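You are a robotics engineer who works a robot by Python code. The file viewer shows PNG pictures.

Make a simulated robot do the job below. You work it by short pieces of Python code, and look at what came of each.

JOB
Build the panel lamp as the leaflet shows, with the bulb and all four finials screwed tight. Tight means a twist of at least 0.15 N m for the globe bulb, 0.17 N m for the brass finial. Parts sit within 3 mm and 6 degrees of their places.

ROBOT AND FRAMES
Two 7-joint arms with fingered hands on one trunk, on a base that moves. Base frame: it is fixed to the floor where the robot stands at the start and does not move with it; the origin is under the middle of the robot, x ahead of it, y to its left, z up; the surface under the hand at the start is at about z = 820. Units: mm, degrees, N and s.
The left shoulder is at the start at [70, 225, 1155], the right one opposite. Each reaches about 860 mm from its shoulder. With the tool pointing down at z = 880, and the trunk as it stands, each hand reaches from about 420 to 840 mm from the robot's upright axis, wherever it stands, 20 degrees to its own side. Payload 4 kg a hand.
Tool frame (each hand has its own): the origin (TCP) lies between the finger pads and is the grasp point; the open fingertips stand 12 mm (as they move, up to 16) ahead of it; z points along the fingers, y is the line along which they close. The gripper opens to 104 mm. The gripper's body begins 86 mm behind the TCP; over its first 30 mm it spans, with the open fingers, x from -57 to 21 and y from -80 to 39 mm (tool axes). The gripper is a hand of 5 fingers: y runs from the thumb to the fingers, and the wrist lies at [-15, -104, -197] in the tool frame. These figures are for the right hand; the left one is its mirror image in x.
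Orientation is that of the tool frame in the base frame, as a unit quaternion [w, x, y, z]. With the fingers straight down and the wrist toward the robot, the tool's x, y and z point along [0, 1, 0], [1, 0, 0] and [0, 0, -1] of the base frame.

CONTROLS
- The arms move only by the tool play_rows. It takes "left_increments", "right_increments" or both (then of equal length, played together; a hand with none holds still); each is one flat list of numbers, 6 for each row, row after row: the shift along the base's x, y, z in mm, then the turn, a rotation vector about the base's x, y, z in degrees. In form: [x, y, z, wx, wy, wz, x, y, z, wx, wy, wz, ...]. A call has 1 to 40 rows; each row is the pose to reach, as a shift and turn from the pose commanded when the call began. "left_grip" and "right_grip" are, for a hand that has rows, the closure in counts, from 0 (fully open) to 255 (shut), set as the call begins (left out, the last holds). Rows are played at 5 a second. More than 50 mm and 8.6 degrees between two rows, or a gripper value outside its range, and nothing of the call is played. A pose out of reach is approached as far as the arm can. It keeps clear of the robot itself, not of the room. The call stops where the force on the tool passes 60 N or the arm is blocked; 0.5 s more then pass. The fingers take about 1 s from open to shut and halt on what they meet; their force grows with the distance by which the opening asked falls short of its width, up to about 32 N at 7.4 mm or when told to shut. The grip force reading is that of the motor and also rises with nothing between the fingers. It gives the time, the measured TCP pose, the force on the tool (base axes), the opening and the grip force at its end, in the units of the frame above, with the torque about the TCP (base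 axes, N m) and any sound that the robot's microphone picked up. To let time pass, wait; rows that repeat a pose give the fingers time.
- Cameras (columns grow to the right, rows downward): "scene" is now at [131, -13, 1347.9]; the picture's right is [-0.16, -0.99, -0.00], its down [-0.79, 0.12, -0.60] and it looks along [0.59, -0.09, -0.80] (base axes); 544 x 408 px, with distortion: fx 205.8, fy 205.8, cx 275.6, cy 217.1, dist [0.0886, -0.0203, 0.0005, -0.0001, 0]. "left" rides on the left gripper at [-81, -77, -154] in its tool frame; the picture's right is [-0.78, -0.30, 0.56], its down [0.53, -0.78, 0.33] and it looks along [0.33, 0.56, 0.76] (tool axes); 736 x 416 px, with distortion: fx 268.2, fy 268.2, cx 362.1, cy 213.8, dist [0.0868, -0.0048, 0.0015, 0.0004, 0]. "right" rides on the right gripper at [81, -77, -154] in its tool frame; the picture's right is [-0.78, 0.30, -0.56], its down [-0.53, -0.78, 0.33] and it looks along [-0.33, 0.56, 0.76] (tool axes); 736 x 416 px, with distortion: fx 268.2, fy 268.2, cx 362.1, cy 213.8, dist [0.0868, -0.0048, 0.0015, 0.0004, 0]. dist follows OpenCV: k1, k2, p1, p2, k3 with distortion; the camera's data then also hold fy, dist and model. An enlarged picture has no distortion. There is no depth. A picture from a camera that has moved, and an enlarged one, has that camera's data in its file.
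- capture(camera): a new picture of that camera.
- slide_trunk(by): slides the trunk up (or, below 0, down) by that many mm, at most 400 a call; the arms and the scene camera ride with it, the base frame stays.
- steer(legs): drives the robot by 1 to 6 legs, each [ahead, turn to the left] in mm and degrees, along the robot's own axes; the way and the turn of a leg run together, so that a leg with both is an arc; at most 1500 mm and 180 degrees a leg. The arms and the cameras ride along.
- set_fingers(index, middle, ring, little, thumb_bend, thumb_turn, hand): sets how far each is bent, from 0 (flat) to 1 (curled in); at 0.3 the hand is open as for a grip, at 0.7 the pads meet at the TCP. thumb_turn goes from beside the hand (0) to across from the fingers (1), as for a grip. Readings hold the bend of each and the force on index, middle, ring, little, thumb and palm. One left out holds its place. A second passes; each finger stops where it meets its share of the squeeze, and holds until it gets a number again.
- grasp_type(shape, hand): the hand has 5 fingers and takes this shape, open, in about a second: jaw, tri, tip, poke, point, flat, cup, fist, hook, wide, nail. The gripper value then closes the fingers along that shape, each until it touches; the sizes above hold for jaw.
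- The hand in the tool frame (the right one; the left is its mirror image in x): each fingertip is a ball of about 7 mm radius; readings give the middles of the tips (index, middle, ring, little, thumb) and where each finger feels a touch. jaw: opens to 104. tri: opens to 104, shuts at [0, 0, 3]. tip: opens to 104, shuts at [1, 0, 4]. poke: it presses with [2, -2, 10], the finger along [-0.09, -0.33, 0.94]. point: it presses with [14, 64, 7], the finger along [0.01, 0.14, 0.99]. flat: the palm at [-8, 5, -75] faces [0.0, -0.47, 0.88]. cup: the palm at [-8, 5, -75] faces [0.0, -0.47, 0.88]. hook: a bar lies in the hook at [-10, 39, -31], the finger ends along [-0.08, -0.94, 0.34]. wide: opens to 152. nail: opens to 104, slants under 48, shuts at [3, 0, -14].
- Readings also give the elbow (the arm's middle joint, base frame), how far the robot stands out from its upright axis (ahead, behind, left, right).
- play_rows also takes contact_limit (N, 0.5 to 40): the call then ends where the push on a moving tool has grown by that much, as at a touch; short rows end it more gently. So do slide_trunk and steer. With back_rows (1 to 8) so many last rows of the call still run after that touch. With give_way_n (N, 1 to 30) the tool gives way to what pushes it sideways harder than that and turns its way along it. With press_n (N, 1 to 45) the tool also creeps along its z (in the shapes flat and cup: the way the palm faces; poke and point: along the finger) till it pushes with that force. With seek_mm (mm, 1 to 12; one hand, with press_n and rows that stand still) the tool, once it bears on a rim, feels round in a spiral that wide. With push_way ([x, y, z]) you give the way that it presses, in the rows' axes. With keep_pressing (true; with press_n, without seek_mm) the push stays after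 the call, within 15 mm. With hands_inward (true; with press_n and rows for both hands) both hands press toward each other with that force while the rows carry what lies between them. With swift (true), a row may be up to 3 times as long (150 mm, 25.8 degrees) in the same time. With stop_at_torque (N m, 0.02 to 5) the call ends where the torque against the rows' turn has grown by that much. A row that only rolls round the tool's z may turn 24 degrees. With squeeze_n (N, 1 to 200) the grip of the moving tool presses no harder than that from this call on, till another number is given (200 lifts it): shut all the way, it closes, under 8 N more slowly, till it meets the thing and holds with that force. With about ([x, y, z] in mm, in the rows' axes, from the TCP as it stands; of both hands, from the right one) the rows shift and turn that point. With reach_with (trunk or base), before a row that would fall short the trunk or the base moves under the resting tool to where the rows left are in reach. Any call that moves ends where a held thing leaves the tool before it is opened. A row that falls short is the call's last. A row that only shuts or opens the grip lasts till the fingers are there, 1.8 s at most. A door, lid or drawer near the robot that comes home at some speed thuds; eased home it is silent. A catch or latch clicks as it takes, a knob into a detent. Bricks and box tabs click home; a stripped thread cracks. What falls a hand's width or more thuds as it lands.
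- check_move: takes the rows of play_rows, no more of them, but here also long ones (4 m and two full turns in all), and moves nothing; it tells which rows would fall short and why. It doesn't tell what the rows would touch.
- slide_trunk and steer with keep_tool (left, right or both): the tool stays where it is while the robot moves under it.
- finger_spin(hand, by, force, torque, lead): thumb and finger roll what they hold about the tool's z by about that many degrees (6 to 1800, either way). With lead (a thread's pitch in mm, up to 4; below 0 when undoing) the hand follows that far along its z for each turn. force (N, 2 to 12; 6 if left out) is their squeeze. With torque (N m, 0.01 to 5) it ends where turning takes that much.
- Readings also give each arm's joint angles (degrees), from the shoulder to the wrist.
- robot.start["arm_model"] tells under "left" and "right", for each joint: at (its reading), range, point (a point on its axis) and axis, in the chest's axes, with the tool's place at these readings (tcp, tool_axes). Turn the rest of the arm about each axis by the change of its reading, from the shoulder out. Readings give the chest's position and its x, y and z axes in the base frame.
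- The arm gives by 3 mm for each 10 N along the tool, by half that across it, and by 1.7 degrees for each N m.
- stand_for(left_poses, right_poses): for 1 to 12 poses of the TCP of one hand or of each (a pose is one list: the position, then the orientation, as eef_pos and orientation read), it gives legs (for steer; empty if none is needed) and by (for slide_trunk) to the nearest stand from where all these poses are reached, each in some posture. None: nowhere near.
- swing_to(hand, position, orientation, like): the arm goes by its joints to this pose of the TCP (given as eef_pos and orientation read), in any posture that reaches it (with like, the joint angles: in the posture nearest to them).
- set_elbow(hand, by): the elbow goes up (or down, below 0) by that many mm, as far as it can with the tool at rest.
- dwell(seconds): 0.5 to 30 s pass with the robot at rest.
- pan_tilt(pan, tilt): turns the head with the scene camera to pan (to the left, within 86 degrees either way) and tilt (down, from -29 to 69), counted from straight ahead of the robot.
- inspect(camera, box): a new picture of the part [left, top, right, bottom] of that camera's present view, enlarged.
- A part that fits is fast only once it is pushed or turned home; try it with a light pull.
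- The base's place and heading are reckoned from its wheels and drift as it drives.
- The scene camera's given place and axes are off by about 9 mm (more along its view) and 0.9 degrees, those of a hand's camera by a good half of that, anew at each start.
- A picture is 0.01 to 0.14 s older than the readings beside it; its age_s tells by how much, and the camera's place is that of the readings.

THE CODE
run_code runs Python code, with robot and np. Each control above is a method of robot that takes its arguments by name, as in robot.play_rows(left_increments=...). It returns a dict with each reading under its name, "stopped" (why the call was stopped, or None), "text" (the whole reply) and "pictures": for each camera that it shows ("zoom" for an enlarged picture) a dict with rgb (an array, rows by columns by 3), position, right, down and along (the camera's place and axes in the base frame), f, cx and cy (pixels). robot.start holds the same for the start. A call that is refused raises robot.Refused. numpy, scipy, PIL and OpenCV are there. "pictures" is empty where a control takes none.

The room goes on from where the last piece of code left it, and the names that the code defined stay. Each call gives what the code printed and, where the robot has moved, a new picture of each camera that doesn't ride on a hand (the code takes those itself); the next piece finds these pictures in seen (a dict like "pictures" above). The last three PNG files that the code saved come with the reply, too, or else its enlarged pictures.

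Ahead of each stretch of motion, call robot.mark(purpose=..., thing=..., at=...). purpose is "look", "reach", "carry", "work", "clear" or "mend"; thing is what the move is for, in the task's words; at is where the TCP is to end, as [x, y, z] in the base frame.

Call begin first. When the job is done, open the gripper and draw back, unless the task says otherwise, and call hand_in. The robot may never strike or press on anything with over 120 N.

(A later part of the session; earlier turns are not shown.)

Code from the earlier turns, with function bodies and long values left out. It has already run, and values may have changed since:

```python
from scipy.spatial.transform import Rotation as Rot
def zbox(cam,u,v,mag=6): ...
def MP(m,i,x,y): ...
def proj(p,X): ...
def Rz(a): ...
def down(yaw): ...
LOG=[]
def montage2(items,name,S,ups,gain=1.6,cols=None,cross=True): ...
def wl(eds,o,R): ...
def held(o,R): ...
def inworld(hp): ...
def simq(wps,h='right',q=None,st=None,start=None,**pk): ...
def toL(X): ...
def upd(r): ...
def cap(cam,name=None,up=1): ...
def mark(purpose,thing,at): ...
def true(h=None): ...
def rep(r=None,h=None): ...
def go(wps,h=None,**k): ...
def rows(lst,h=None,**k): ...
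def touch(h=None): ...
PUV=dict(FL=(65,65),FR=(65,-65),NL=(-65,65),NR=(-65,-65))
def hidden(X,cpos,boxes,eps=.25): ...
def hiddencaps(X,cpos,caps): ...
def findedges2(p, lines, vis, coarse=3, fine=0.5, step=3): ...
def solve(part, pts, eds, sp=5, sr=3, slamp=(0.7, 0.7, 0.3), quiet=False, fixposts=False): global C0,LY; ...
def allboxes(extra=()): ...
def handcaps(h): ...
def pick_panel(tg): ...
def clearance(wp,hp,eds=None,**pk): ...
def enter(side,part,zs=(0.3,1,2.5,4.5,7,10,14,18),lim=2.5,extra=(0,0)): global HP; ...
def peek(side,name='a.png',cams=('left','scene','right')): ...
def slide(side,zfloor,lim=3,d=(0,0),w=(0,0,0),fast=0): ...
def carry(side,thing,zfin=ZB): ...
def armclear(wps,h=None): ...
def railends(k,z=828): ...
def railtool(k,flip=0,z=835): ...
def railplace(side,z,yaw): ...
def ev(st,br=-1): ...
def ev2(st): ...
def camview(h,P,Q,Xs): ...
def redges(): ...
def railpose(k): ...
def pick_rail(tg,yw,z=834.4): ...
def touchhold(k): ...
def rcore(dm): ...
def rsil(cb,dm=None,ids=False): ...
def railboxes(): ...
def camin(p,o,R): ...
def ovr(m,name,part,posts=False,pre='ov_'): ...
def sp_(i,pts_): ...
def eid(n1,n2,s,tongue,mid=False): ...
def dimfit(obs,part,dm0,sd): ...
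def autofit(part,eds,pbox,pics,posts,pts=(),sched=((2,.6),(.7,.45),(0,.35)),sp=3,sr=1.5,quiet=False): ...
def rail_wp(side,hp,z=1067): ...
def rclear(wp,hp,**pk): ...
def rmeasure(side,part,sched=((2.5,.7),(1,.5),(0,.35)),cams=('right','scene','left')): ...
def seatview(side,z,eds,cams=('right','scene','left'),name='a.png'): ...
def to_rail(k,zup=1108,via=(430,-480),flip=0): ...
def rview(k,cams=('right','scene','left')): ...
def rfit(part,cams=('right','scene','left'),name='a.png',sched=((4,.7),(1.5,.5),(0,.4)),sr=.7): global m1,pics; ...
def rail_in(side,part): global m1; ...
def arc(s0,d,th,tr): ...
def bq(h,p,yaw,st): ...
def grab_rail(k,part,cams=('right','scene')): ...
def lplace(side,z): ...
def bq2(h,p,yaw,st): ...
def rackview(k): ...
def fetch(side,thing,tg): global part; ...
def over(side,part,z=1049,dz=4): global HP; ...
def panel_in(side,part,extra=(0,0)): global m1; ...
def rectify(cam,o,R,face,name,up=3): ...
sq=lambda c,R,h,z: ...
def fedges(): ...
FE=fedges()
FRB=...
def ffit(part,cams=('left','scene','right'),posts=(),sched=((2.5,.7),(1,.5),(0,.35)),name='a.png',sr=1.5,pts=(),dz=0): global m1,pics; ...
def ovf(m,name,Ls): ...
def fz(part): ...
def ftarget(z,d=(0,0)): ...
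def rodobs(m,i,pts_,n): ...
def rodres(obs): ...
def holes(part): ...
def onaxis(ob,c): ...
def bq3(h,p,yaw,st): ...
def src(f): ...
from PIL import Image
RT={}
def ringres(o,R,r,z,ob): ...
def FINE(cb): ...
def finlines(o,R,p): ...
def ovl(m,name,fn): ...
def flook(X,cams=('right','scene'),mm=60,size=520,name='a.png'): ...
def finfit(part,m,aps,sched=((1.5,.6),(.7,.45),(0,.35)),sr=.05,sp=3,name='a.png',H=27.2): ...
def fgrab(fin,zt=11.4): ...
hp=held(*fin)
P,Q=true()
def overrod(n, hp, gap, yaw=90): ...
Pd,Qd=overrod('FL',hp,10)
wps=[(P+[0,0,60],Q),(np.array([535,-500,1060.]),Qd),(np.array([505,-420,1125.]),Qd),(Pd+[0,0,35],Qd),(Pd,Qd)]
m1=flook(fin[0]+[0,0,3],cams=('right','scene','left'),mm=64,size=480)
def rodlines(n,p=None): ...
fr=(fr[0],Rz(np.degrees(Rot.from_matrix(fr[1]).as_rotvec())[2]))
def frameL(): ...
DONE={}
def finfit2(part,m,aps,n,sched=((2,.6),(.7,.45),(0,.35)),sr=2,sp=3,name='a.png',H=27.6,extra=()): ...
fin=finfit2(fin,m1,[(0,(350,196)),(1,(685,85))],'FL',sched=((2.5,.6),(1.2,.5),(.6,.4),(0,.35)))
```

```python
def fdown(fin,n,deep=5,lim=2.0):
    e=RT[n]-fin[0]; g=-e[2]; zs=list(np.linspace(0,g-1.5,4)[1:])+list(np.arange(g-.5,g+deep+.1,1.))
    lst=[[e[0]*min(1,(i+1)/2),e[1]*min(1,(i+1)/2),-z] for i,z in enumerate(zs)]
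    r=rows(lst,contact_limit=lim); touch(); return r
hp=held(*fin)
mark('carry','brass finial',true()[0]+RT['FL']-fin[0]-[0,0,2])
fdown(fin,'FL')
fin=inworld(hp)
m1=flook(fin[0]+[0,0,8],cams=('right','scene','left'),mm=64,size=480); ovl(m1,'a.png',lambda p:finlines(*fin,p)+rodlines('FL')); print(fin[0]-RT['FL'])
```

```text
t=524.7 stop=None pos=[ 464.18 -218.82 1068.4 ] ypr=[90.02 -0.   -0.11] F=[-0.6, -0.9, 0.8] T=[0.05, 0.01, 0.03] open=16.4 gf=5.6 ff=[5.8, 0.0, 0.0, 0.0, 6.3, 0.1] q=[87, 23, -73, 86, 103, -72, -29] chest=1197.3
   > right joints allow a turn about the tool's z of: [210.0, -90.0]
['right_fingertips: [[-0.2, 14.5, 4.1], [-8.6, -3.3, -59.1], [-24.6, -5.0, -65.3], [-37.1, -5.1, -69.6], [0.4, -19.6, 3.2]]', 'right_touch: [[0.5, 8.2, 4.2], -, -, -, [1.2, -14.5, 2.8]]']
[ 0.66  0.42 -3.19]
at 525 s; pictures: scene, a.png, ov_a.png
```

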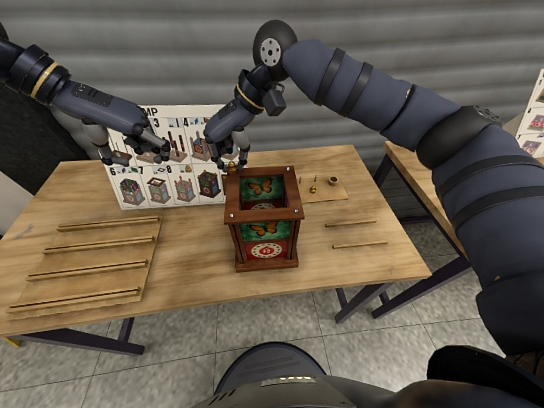

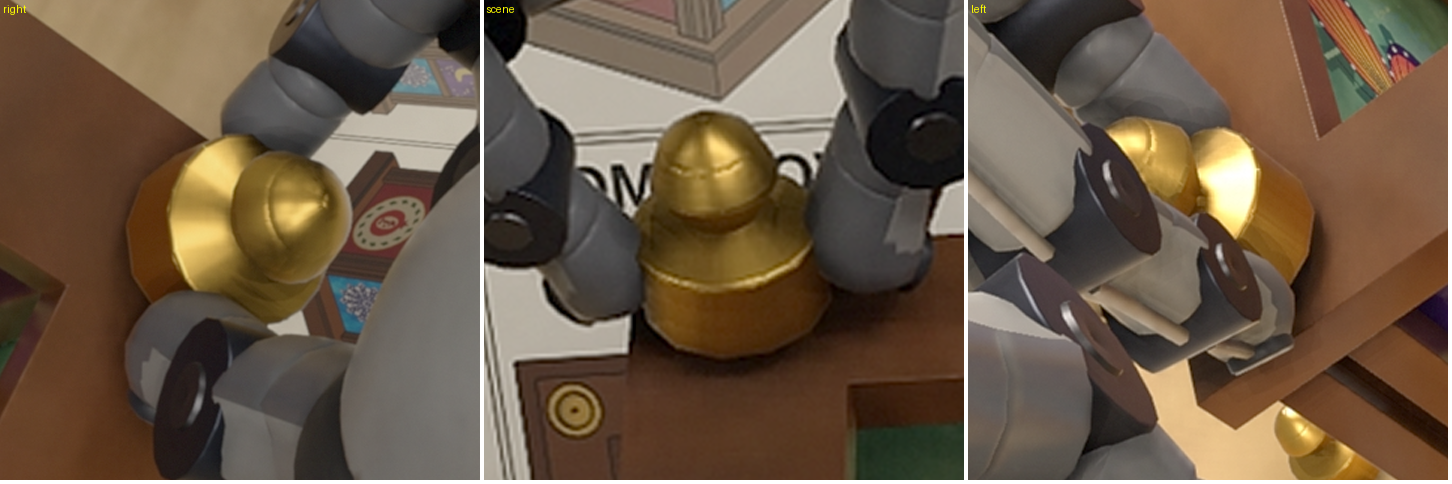

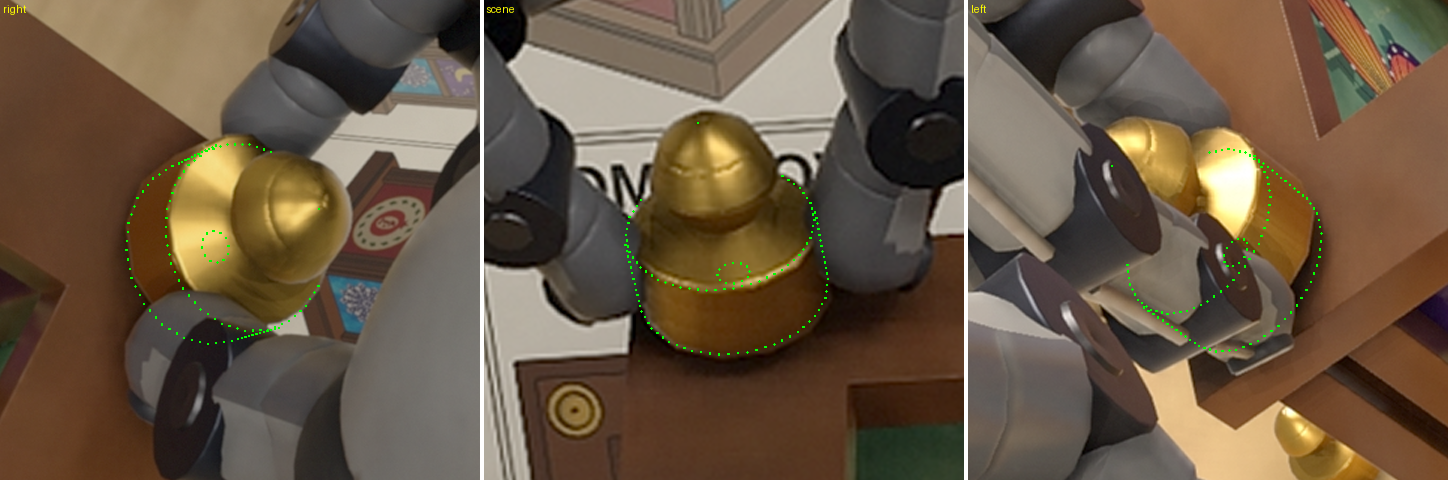

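```python
fin=finfit2(fin,m1,[(0,(326,201)),(1,(704,120))],'FL',sched=((2.5,.6),(1.2,.5),(.6,.4),(0,.35)))
for l in LOG:
    if 'fingers rolled' in l and l.get('text'): print(l['text'][:700]); print('---')
```

```text
lamp [ 395.27 -280.2 ] -3.93 posts {'FL': [-0.0, -0.0, -0.0], 'FR': [0.0, 0.0, -0.0], 'NL': [0.0, -0.0, 0.0], 'NR': [-0.0, -0.0, -0.0]} 
 views [('left', [-0.09, 1.85, -1.32, 0.01, 0.02, -0.03]), ('right', [0.31, -0.91, -1.11, 0.01, -0.05, 0.1]), ('scene', [0.1, -0.08, -0.01, -0.0, 0.0, 0.0])]
 pts res [0.21 0.24]
 edges {('left', 'part'): (23, 0.1), ('left', 'lamp'): (480, 0.06), ('right', 'part'): (50, 0.13), ('right', 'lamp'): (185, 0.08), ('scene', 'part'): (20, 0.14), ('scene', 'lamp'): (574, 0.12)}
finial [ 464.66 -220.42 1057.65] from rod tip [ 0.33  0.07 -3.45] tilt [-1.2 -0.2] in tool [-1.02 -1.99 11.38] TCP [ 463.6  -218.43 1069.02]
t: 35.5
left_eef_pos: [401.0, 329.5, 1233.7]
left_orientation: [0.001, 0.794, 0.608, 0.0]
left_contact_force: [0.8, 0.4, 0.2]
left_wrist_torque: [0.0, -0.03, -0.01]
left_opening: 103.5
left_grasp_force: 0.0
left_shape: jaw
left_bend: [0.3, 0.3, 0.3, 0.3, 0.3, 0.97]
left_finger forces: [0.0, 0.1, 0.1, 0.0, 0.0, 0.0]
left_fingertips: [[-6.3, 57.9, 3.1], [11.2, 59.0, 3.5], [28.1, 60.9, 0.3], [43.0, 57.7, -19.7], [-0.4, -59.3, 2.3]]
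left_joint angles: [91.6, 86.9, -55.1, 126.8, -84.1, 85.7, -152.9]
left_elbow: [103.3, 556.8, 1275.9]
right_eef_pos: [395.3, -276.5, 933.8]
right_orientation: [-0.002, 0.061, 0.998, -0.003]
right_contact_force: [0.2, 0.6, 0.6]
right_wrist_torque: [0.01, -0.01, -0.03]
---
t: 87.8
left_eef_pos: [400.9, 329.6, 1233.7]
left_orientation: [0.001, 0.794, 0.608, 0.0]
left_contact_force: [-0.7, 0.2, 0.5]
left_mean force: [-0.26, 0.03, 0.13]
left_wrist_torque: [-0.03, 0.01, 0.01]
left_opening: 103.5
left_grasp_force: 0.2
left_shape: jaw
left_bend: [0.3, 0.3, 0.3, 0.3, 0.3, 0.97]
left_finger forces: [0.0, 0.1, 0.1, 0.1, 0.0, 0.0]
left_fingertips: [[-6.3, 57.9, 3.1], [11.2, 59.0, 3.5], [28.1, 60.9, 0.3], [43.0, 57.7, -19.7], [-0.4, -59.3, 2.3]]
left_joint angles: [91.6, 86.9, -55.1, 126.7, -84.1, 85.7, -152.9]
left_elbow: [103.3, 556.8, 1275.9]
right_eef_pos: [396.8, -276.3, 925.7]
right_orientation: [-0.001, 0.282, 0.959, -0.002]
right_contact_force: [-0.2, -0.3, -0.1]
---
at 525 s; pictures: ov_a.png
```

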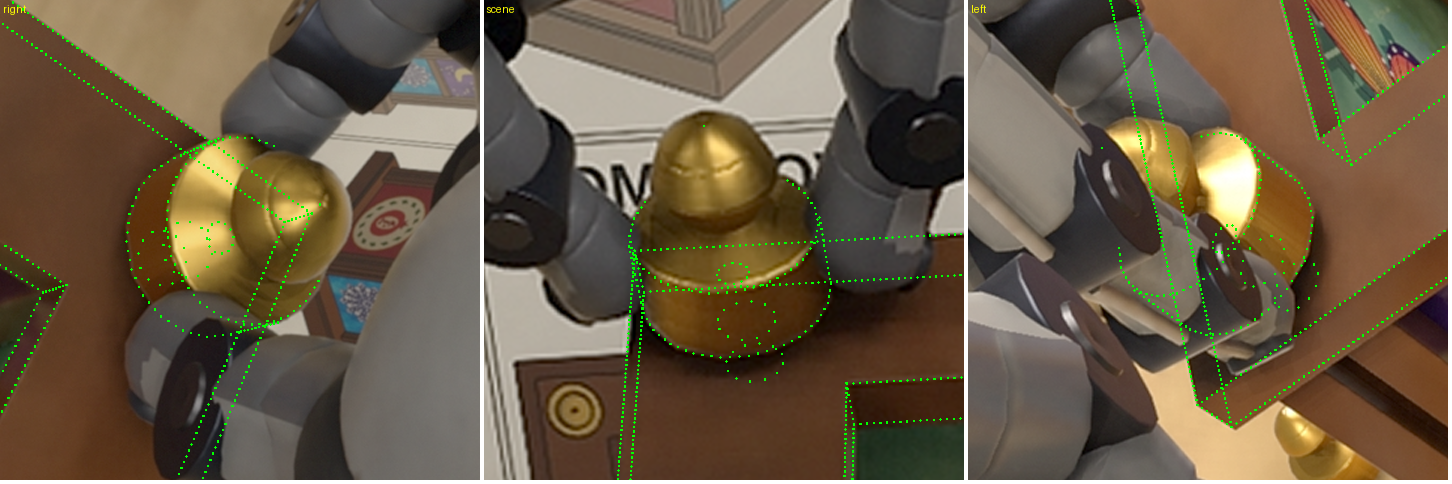

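```python
for l in LOG:
    if 'fingers rolled' in l and l.get('text'): print(l['text'][-900:]); print('---')
hp=held(*fin)
r=rows([[0,0,-.6*i] for i in range(1,7)],contact_limit=2); touch()
print(inworld(hp)[0]-RT['FL'])
```

```text
, -152.9]
left_elbow: [103.3, 556.8, 1275.9]
right_eef_pos: [395.3, -276.5, 933.8]
right_orientation: [-0.002, 0.061, 0.998, -0.003]
right_contact_force: [0.2, 0.6, 0.6]
right_wrist_torque: [0.01, -0.01, -0.03]
right_opening: 44.6
right_grasp_force: 0.2
right_shape: tip
right_bend: [0.53, 0.95, 0.97, 0.99, 0.56, 1.0]
right_finger forces: [0.0, 0.0, 0.0, 0.0, 0.1, 0.0]
right_fingertips: [[8.8, 28.6, 3.4], [-9.1, -3.1, -51.0], [-25.3, -5.9, -58.6], [-37.0, -6.7, -65.8], [-10.2, -31.5, 3.2]]
right_joint angles: [16.6, 68.2, -28.0, 113.2, 97.2, -67.5, -57.4]
right_elbow: [123.4, -528.8, 1142.1]
trunk travel left (down, up): [-758.0, 182.0]
robot x, y, heading: [-1.4, -1.6, -0.1]
stands out: [479.0, 270.0, 623.0, 606.0]
chest position: [-0.2, 0.6, 1263.2]
chest axes: [[1.0, -0.0001, -0.0001], [0.0001, 1.0, 0.0], [0.0001, 0.0, 1.0]]
head pan, tilt: [-8.9, 53.0]
fingers rolled: 268.0
strokes: 8
---
ntation: [-0.001, 0.282, 0.959, -0.002]
right_contact_force: [-0.2, -0.3, -0.1]
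right_mean force: [0.07, -0.15, 0.18]
right_wrist_torque: [-0.01, -0.03, 0.03]
right_opening: 49.9
right_grasp_force: 0.1
right_shape: tip
right_bend: [0.51, 0.93, 0.95, 0.97, 0.5, 1.0]
right_finger forces: [0.0, 0.0, 0.0, 0.0, 0.0, 0.0]
right_fingertips: [[-0.5, 31.0, 4.0], [-9.4, -4.2, -48.1], [-25.1, -7.7, -55.3], [-37.0, -8.1, -61.8], [-0.2, -33.5, 2.3]]
right_joint angles: [6.7, 75.4, -25.9, 121.5, 83.6, -48.2, -27.0]
right_elbow: [98.9, -542.2, 1172.6]
trunk travel left (down, up): [-758.0, 182.0]
robot x, y, heading: [-1.4, -1.6, -0.1]
stands out: [479.0, 270.0, 623.0, 618.0]
chest position: [-0.2, 0.6, 1263.2]
chest axes: [[1.0, 0.0, -0.0001], [0.0, 1.0, 0.0], [0.0001, 0.0, 1.0]]
head pan, tilt: [-8.9, 53.0]
fingers rolled: 608.0
strokes: 19
stopped: the twist at the wrist rose to the torque asked for
---
t=526.0 stop=stopped in row 4 (right hand): the force on the tool changed by as much as was asked; the commanded pose now lies on the row's line, as far along as the tool got pos=[ 464.09 -218.72 1068.3 ] ypr=[90.02 -0.   -0.11] F=[-0.2, 0.4, 0.7] T=[0.05, 0.0, 0.0] open=16.4 gf=5.9 ff=[6.1, 0.0, 0.0, 0.0, 6.2, 0.0] q=[87, 23, -73, 86, 103, -73, -29] chest=1197.2
   > right joints allow a turn about the tool's z of: [210.0, -90.0]
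   > stopped in row 4 (right hand): the force on the tool changed by as much as was asked; the commanded pose now lies on the row's line, as far along as the tool got
['right_fingertips: [[-0.2, 14.5, 4.1], [-8.6, -3.3, -59.1], [-24.6, -5.0, -65.3], [-37.1, -5.1, -69.6], [0.4, -19.6, 3.2]]', 'right_touch: [[-0.1, 9.2, 3.7], -, -, -, [0.7, -14.1, 2.3]]']
[ 0.38  0.44 -3.37]
at 526 s; pictures: scene
```

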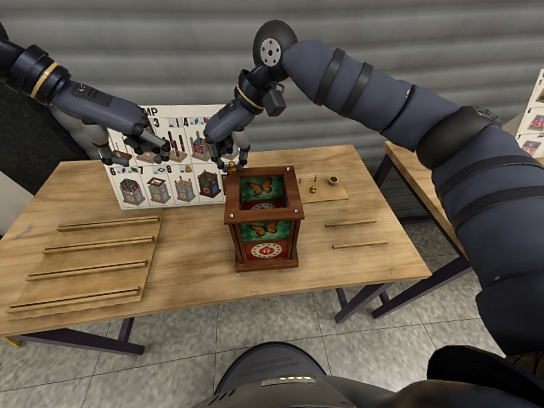

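```python
def spin(by,**k):
    r=upd(robot.finger_spin(hand='right',by=by,**k)); rep(r); touch(); print({q:r.get(q) for q in('fingers rolled','strokes')}, [l for l in r['text'].split('\n') if 'sound' in l.lower() or 'heard' in l.lower()]); return r
mark('work','brass finial',true()[0]-[0,0,4])
spin(360,force=6,torque=0.22,lead=1.25)
fin=(np.r_[RT['FL'][:2],fin[0][2]-1],np.eye(3))
m1=flook(fin[0]+[0,0,8],cams=('right','scene','left'),mm=64,size=480); ovl(m1,'a.png',lambda p:finlines(*fin,p))
```

```text
t=546.5 stop=None pos=[ 463.29 -218.61 1066.9 ] ypr=[89.9  -0.12 -0.11] F=[-0.2, 0.0, -0.5] T=[0.02, 0.01, -0.02] open=23.3 gf=0.1 ff=[0.1, 0.0, 0.0, 0.1, 0.1, 0.0] q=[87, 23, -73, 86, 103, -72, -29] chest=1197.2
   > fingers rolled: 363.0
   > strokes: 10
['right_fingertips: [[3.9, 17.4, 3.3], [-7.7, -2.6, -51.1], [-24.9, -6.5, -59.3], [-36.9, -5.7, -65.2], [-3.5, -21.9, 2.6]]']
{'fingers rolled': 363.0, 'strokes': 10} []
at 546 s; pictures: scene, a.png, ov_a.png
```

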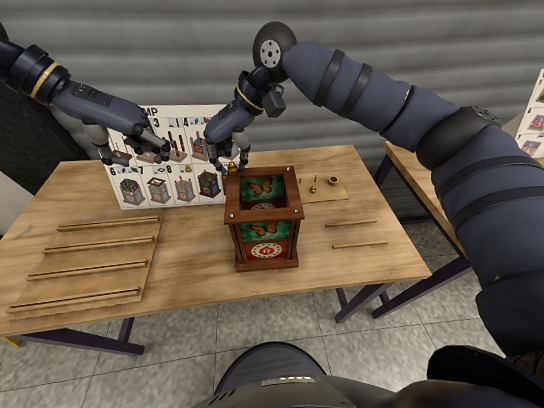

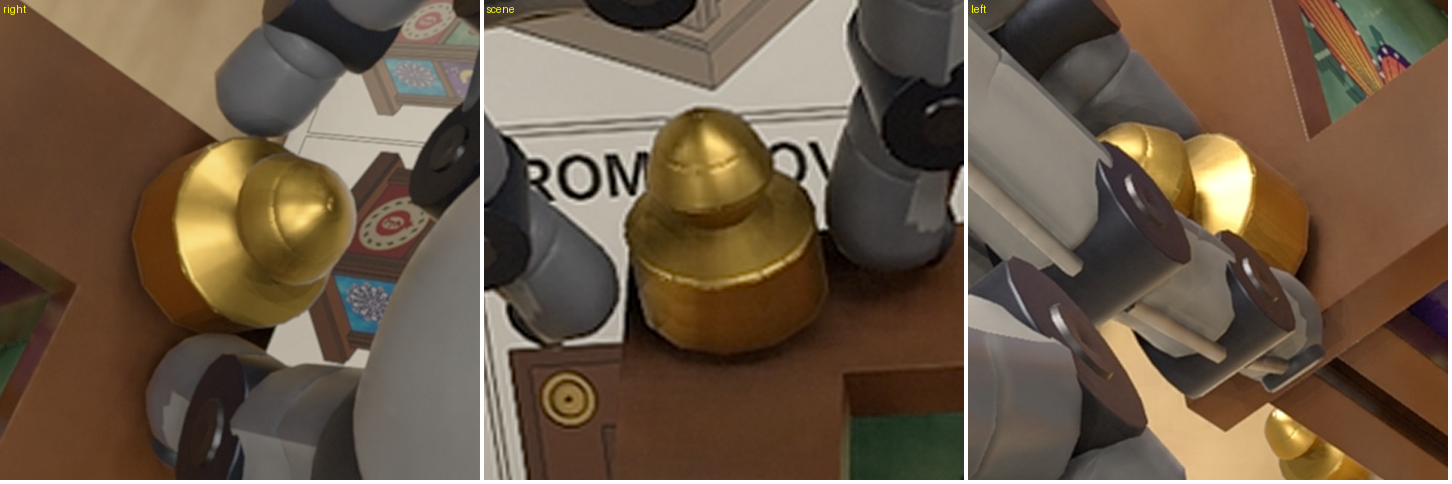

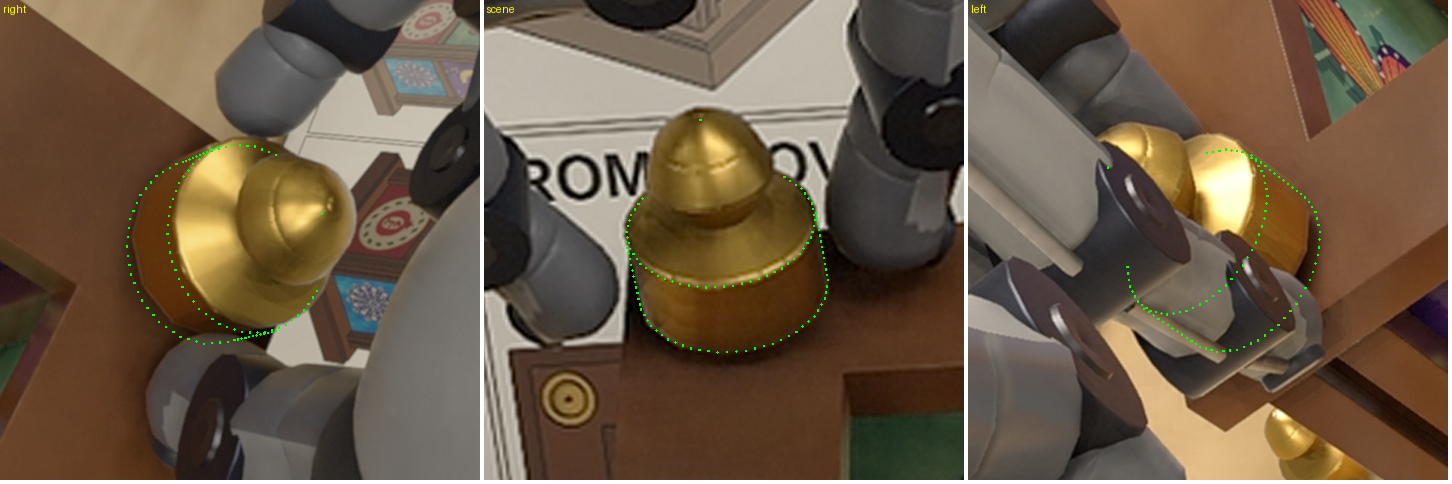

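```python
fin=finfit2(fin,m1,[(0,(331,205)),(1,(701,117))],'FL',sched=((2.5,.6),(1.2,.5),(.6,.4),(0,.35)),sr=1)
```

```text
lamp [ 395.27 -280.2 ] -3.93 posts {'FL': [-0.0, -0.0, -0.0], 'FR': [0.0, 0.0, -0.0], 'NL': [0.0, -0.0, 0.0], 'NR': [-0.0, -0.0, -0.0]} 
 views [('left', [-0.19, 1.87, -1.23, 0.02, 0.02, -0.04]), ('right', [-0.39, -1.19, 0.14, -0.0, -0.05, 0.16]), ('scene', [0.09, -0.1, 0.01, -0.0, 0.0, 0.0])]
 pts res [0.11 0.34]
 edges {('left', 'part'): (19, 0.18), ('left', 'lamp'): (485, 0.06), ('right', 'part'): (71, 0.17), ('right', 'lamp'): (181, 0.06), ('scene', 'part'): (29, 0.15), ('scene', 'lamp'): (577, 0.12)}
finial [ 464.62 -220.43 1056.57] from rod tip [ 0.29  0.06 -4.53] tilt [-0.9 -0.5] in tool [-0.81 -2.25 10.66] TCP [ 463.77 -218.18 1067.23]
at 546 s; pictures: ov_a.png
```

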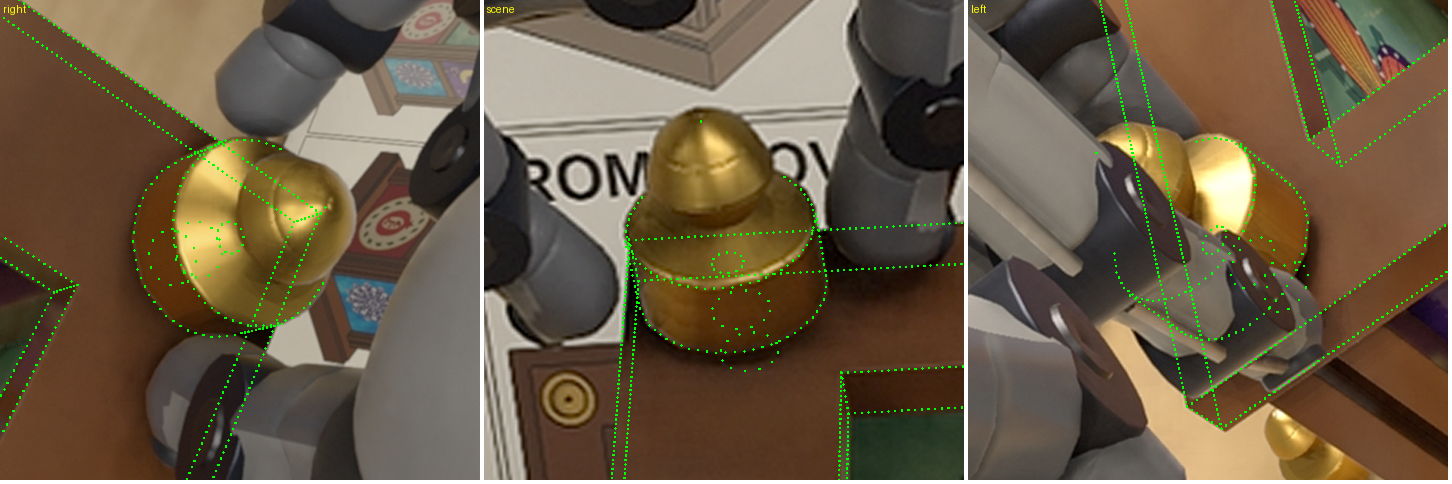

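```python
spin(1300,force=6,torque=0.26,lead=0.7)
fin=(np.r_[RT['FL'][:2]+[.3,0],1053.8],np.eye(3))
m1=flook(fin[0]+[0,0,8],cams=('right','scene','left'),mm=64,size=480); ovl(m1,'a.png',lambda p:finlines(*fin,p))
```

```text
t=622.5 stop=the grip shut on nothing pos=[ 470.45 -238.59 1064.1 ] ypr=[-123.3    -0.52   -0.92] F=[-0.4, -0.7, 5.2] T=[0.03, -0.06, -0.02] open=0.4 gf=9.0 ff=[0.1, 0.0, 0.0, 0.1, 8.7, 0.0] q=[113, -15, -125, 48, 130, -115, 173] chest=1196.9
   > fingers rolled: 1285.0
   > strokes: 25
   > stopped: the grip shut on nothing
['right_fingertips: [[1.9, 1.8, 4.4], [-9.2, -4.1, -51.8], [-24.7, -7.2, -60.6], [-35.9, -8.0, -65.5], [-1.2, -5.3, 3.1]]', 'right_touch: [-, -, -, -, [1.5, -6.3, 8.4]]']
{'fingers rolled': 1285.0, 'strokes': 25} []
at 623 s; pictures: scene, a.png, ov_a.png
```

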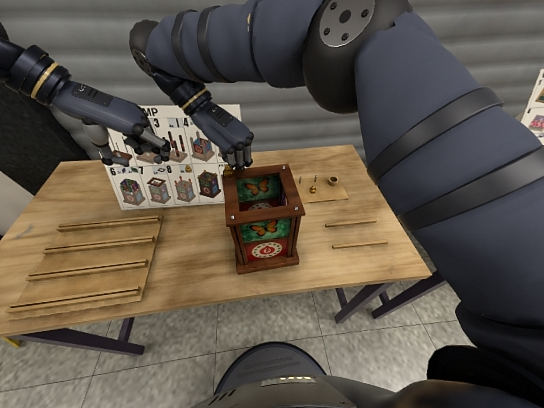

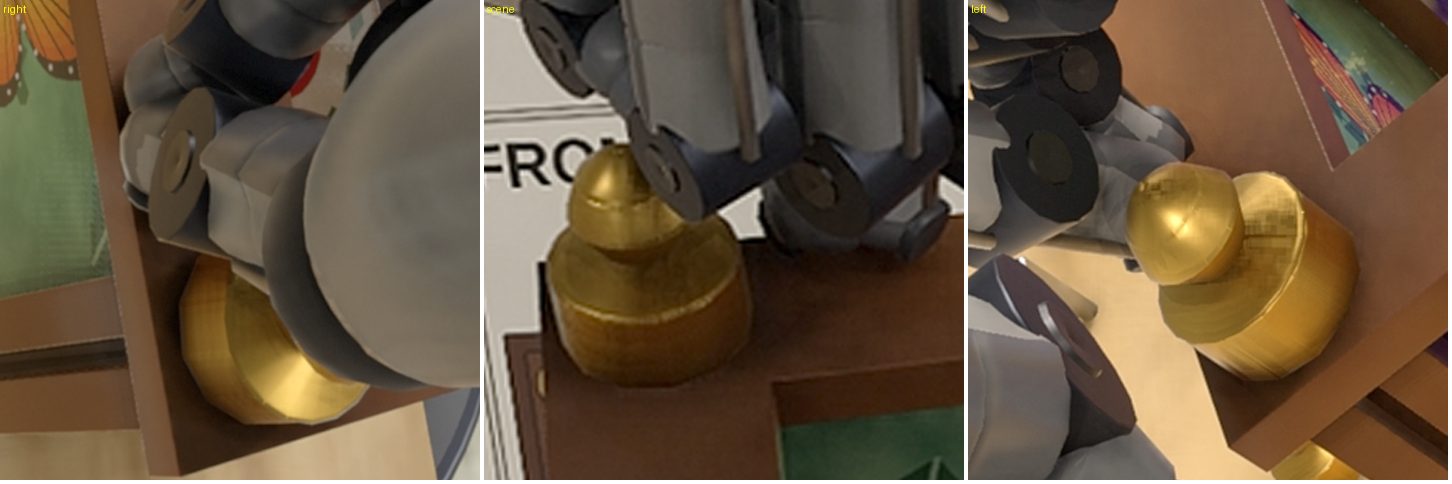

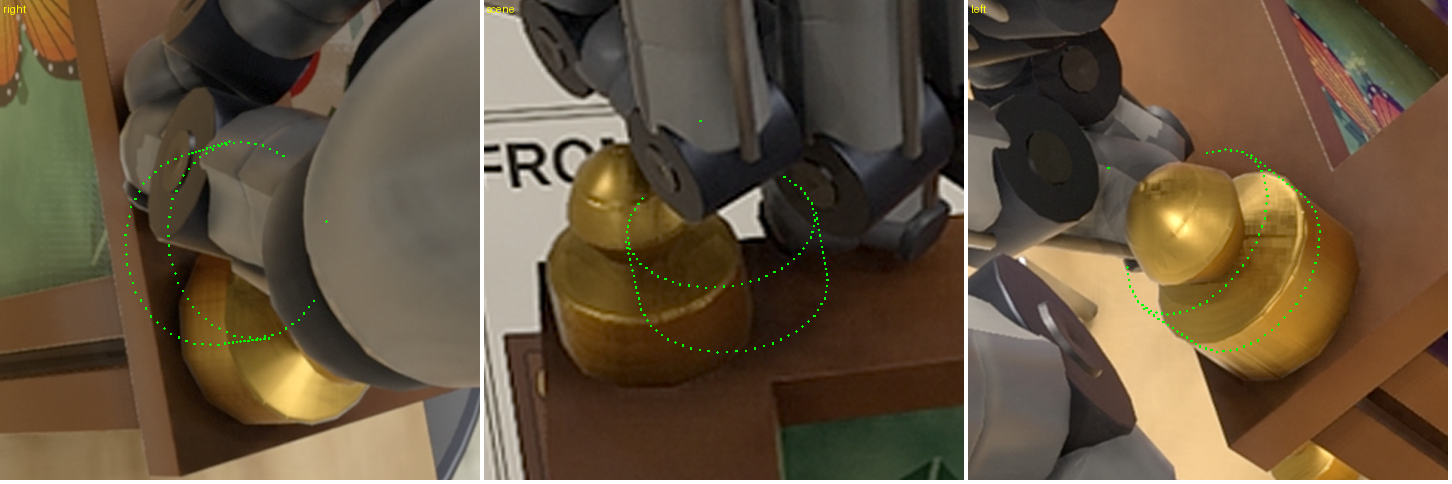

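```python
print(LOG[-1]['text'])
for c in ['scene','left','right']:
    p=cap(c); im=Image.fromarray(np.asarray(p['rgb']).astype(np.uint8)); im.resize((im.width*2,im.height*2),Image.LANCZOS).save(f'now_{c}.png')
```

```text
t: 622.5
left_eef_pos: [439.5, -47.9, 1107.9]
left_orientation: [-0.002, 1.0, 0.006, 0.0]
left_contact_force: [-0.1, -0.4, 0.0]
left_mean force: [-0.02, 0.14, 0.21]
left_wrist_torque: [-0.03, -0.02, -0.02]
left_opening: 42.2
left_grasp_force: 0.1
left_shape: nail
left_bend: [0.63, 0.93, 0.95, 0.96, 0.42, 1.0]
left_finger forces: [0.1, 0.0, 0.0, 0.0, 0.0, 0.0]
left_fingertips: [[-1.2, 27.6, -14.3], [9.0, -4.2, -47.7], [25.0, -7.6, -55.0], [36.1, -8.2, -61.4], [-0.8, -29.6, -15.4]]
left_joint angles: [86.5, 51.8, -65.9, 95.8, 115.6, -84.5, -42.1]
left_elbow: [229.1, 240.4, 1190.6]
right_eef_pos: [471.8, -227.0, 1064.1]
right_orientation: [0.002, 0.96, -0.281, 0.009]
right_contact_force: [-0.4, -0.7, 5.2]
right_mean force: [0.99, 0.07, 3.73]
right_wrist_torque: [0.03, -0.06, -0.02]
right_opening: 0.4
right_grasp_force: 9.0
right_shape: tip
right_bend: [0.7, 0.96, 0.98, 0.99, 0.7, 1.0]
right_finger forces: [0.1, 0.0, 0.0, 0.1, 8.7, 0.0]
right_fingertips: [[1.9, 1.8, 4.4], [-9.2, -4.1, -51.8], [-24.7, -7.2, -60.6], [-35.9, -8.0, -65.5], [-1.2, -5.3, 3.1]]
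right_touch: [-, -, -, -, [1.5, -6.3, 8.4]]
right_joint angles: [113.0, -14.8, -125.1, 48.0, 129.5, -115.0, 173.1]
right_elbow: [307.2, -358.9, 1310.3]
trunk travel left (down, up): [-692.0, 248.0]
robot x, y, heading: [-59.7, -229.8, 0.1]
stands out: [630.0, 270.0, 550.0, 308.0]
chest position: [-57.5, -233.4, 1196.9]
chest axes: [[1.0, 0.0013, 0.0002], [-0.0013, 1.0, 0.0001], [-0.0002, -0.0001, 1.0]]
head pan, tilt: [-8.9, 53.0]
fingers rolled: 1285.0
strokes: 25
stopped: the grip shut on nothing
at 626 s; pictures: now_scene.png, now_left.png, now_right.png
```

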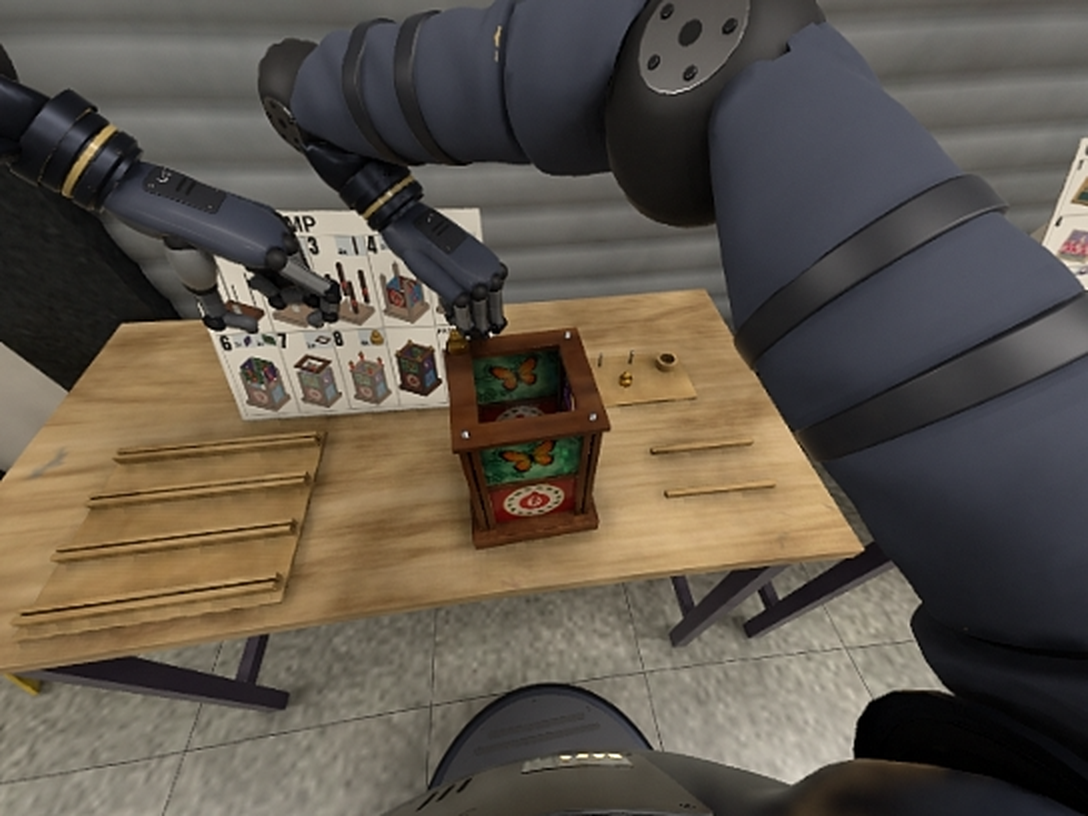

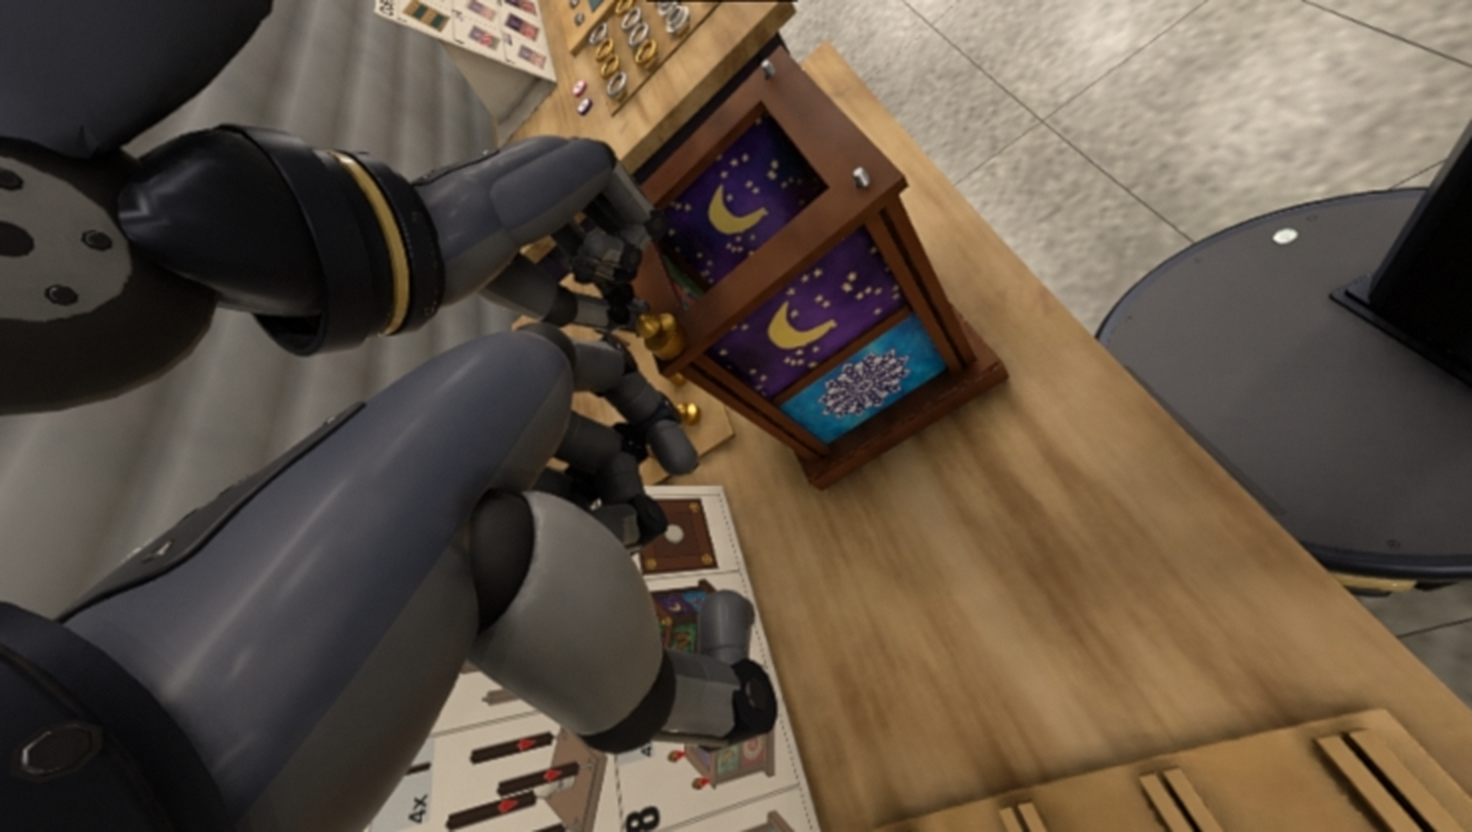

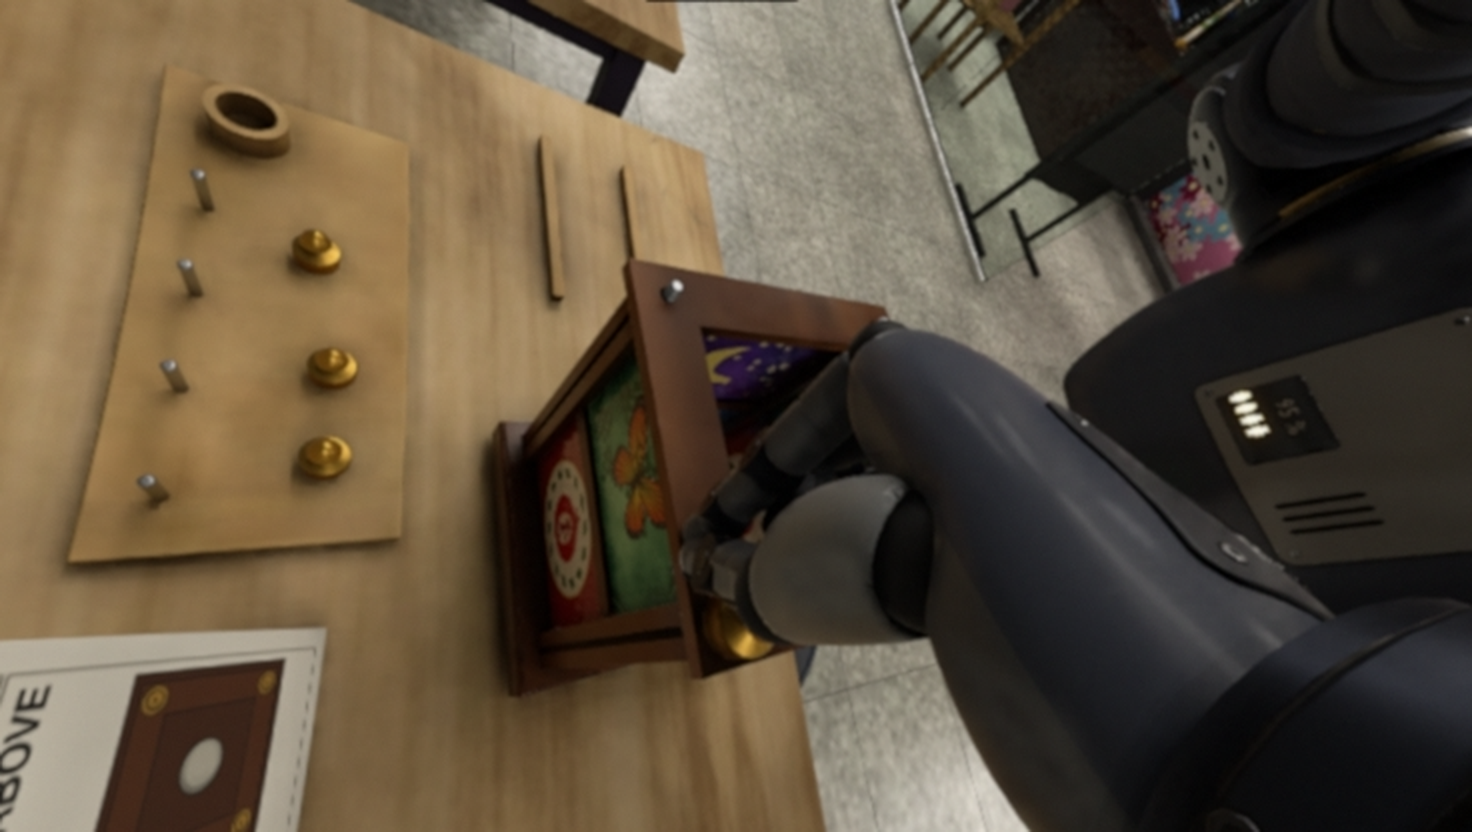

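```python
specs=[(c,RT[n]+d,1.0) for c in('scene','left') for n,d in zip(PUV,([0,8,0],[0,8,0],[-8,0,0],[0,0,0]))]
fs={c:cap(c) for c in('scene','left','right')}; items=[];ups=[]
for c in('scene','left','right'):
    for n in PUV:
        X=RT[n]+[0,3,-4]; u,v=proj(fs[c],X); p=zbox(c,u,v,5); u,v=proj(p,X); items.append((p,u,v,c+' '+n)); ups.append(min(4,np.linalg.norm(X-p['position'])/p['f']*290/70))
m1=montage2(items,'a.png',290,ups,1.5,4)
```

```text
at 628 s; pictures: a.png
```

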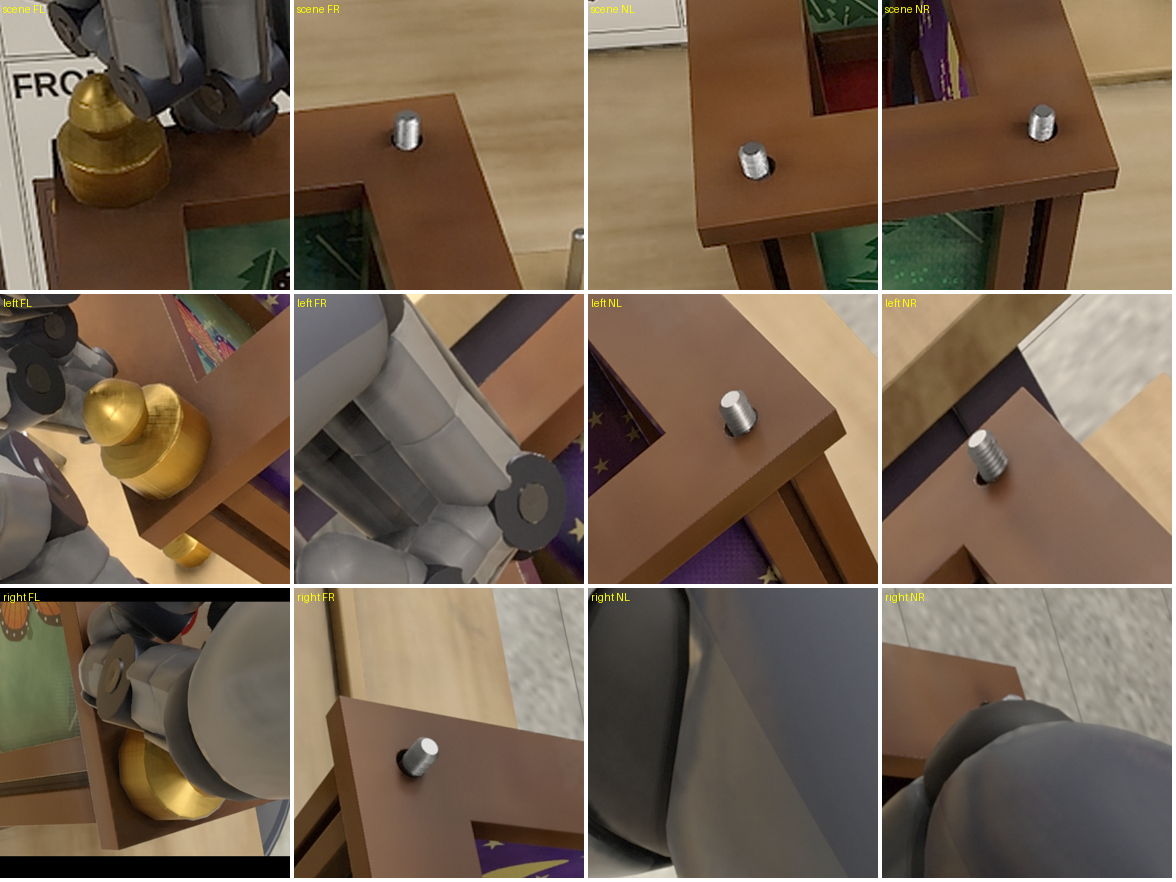

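```python
cn=lambda n:np.array([np.sign(PUV[n][0])*79.9,np.sign(PUV[n][1])*79.9,6.9])
pts=[('part',cn('FR'),MP(m1,1,455,94)),('part',cn('NL'),MP(m1,2,699,230)),('part',cn('NR'),MP(m1,3,1117,169)),('part',cn('NL'),MP(m1,6,836,408)),('part',cn('NR'),MP(m1,7,1023,387)),('part',cn('FR'),MP(m1,9,342,696))]
fr_old=fr; mrod=m1
fr2=solve(fr,pts,[],sp=30,sr=10,slamp=(.001,.001,.001),fixposts=True)
print(fr2[0],np.degrees(Rot.from_matrix(fr2[1]).as_rotvec()))
fr2=ffit(fr2,cams=('left','scene','right'))
```

```text
lamp [ 395.27 -280.2 ] -3.93 posts {'FL': [-0.0, -0.0, -0.0], 'FR': [0.0, 0.0, -0.0], 'NL': [0.0, -0.0, 0.0], 'NR': [-0.0, -0.0, -0.0]} 
 views [('left', [-0.4, 0.89, -0.7, 0.01, -0.01, -0.08]), ('right', [1.53, -0.7, -0.28, 0.0, -0.0, 0.03]), ('scene', [-0.07, -0.01, 0.06, -0.0, 0.0, -0.0])]
 pts res [0.15 0.13 0.35 0.09 0.07 0.07]
[ 396.13 -277.17 1045.87] [-0.03 -0.07  0.93]
lamp [ 395.27 -280.2 ] -3.93 posts {'FL': [-0.0, -0.0, -0.0], 'FR': [0.0, 0.0, -0.0], 'NL': [0.0, -0.0, 0.0], 'NR': [-0.0, -0.0, -0.0]} 
 views [('left', [-1.12, 0.8, -0.7, -0.05, 0.09, 0.02]), ('right', [0.95, -0.06, -0.18, 0.0, -0.04, 0.07]), ('scene', [0.01, -0.05, 0.05, 0.0, -0.0, -0.01])]
 edges {('left', 'part'): (617, 0.07), ('right', 'part'): (338, 0.04), ('scene', 'part'): (849, 0.16)}
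frame [ 395.78 -277.14 1046.52] [-0.04  0.04  1.03] hold [-41.48  73.    18.23]
part in lamp [   0.3     3.09 1046.52] rot [-0.04  0.04  4.97]
at 631 s; pictures: a.png, ov_a.png
```

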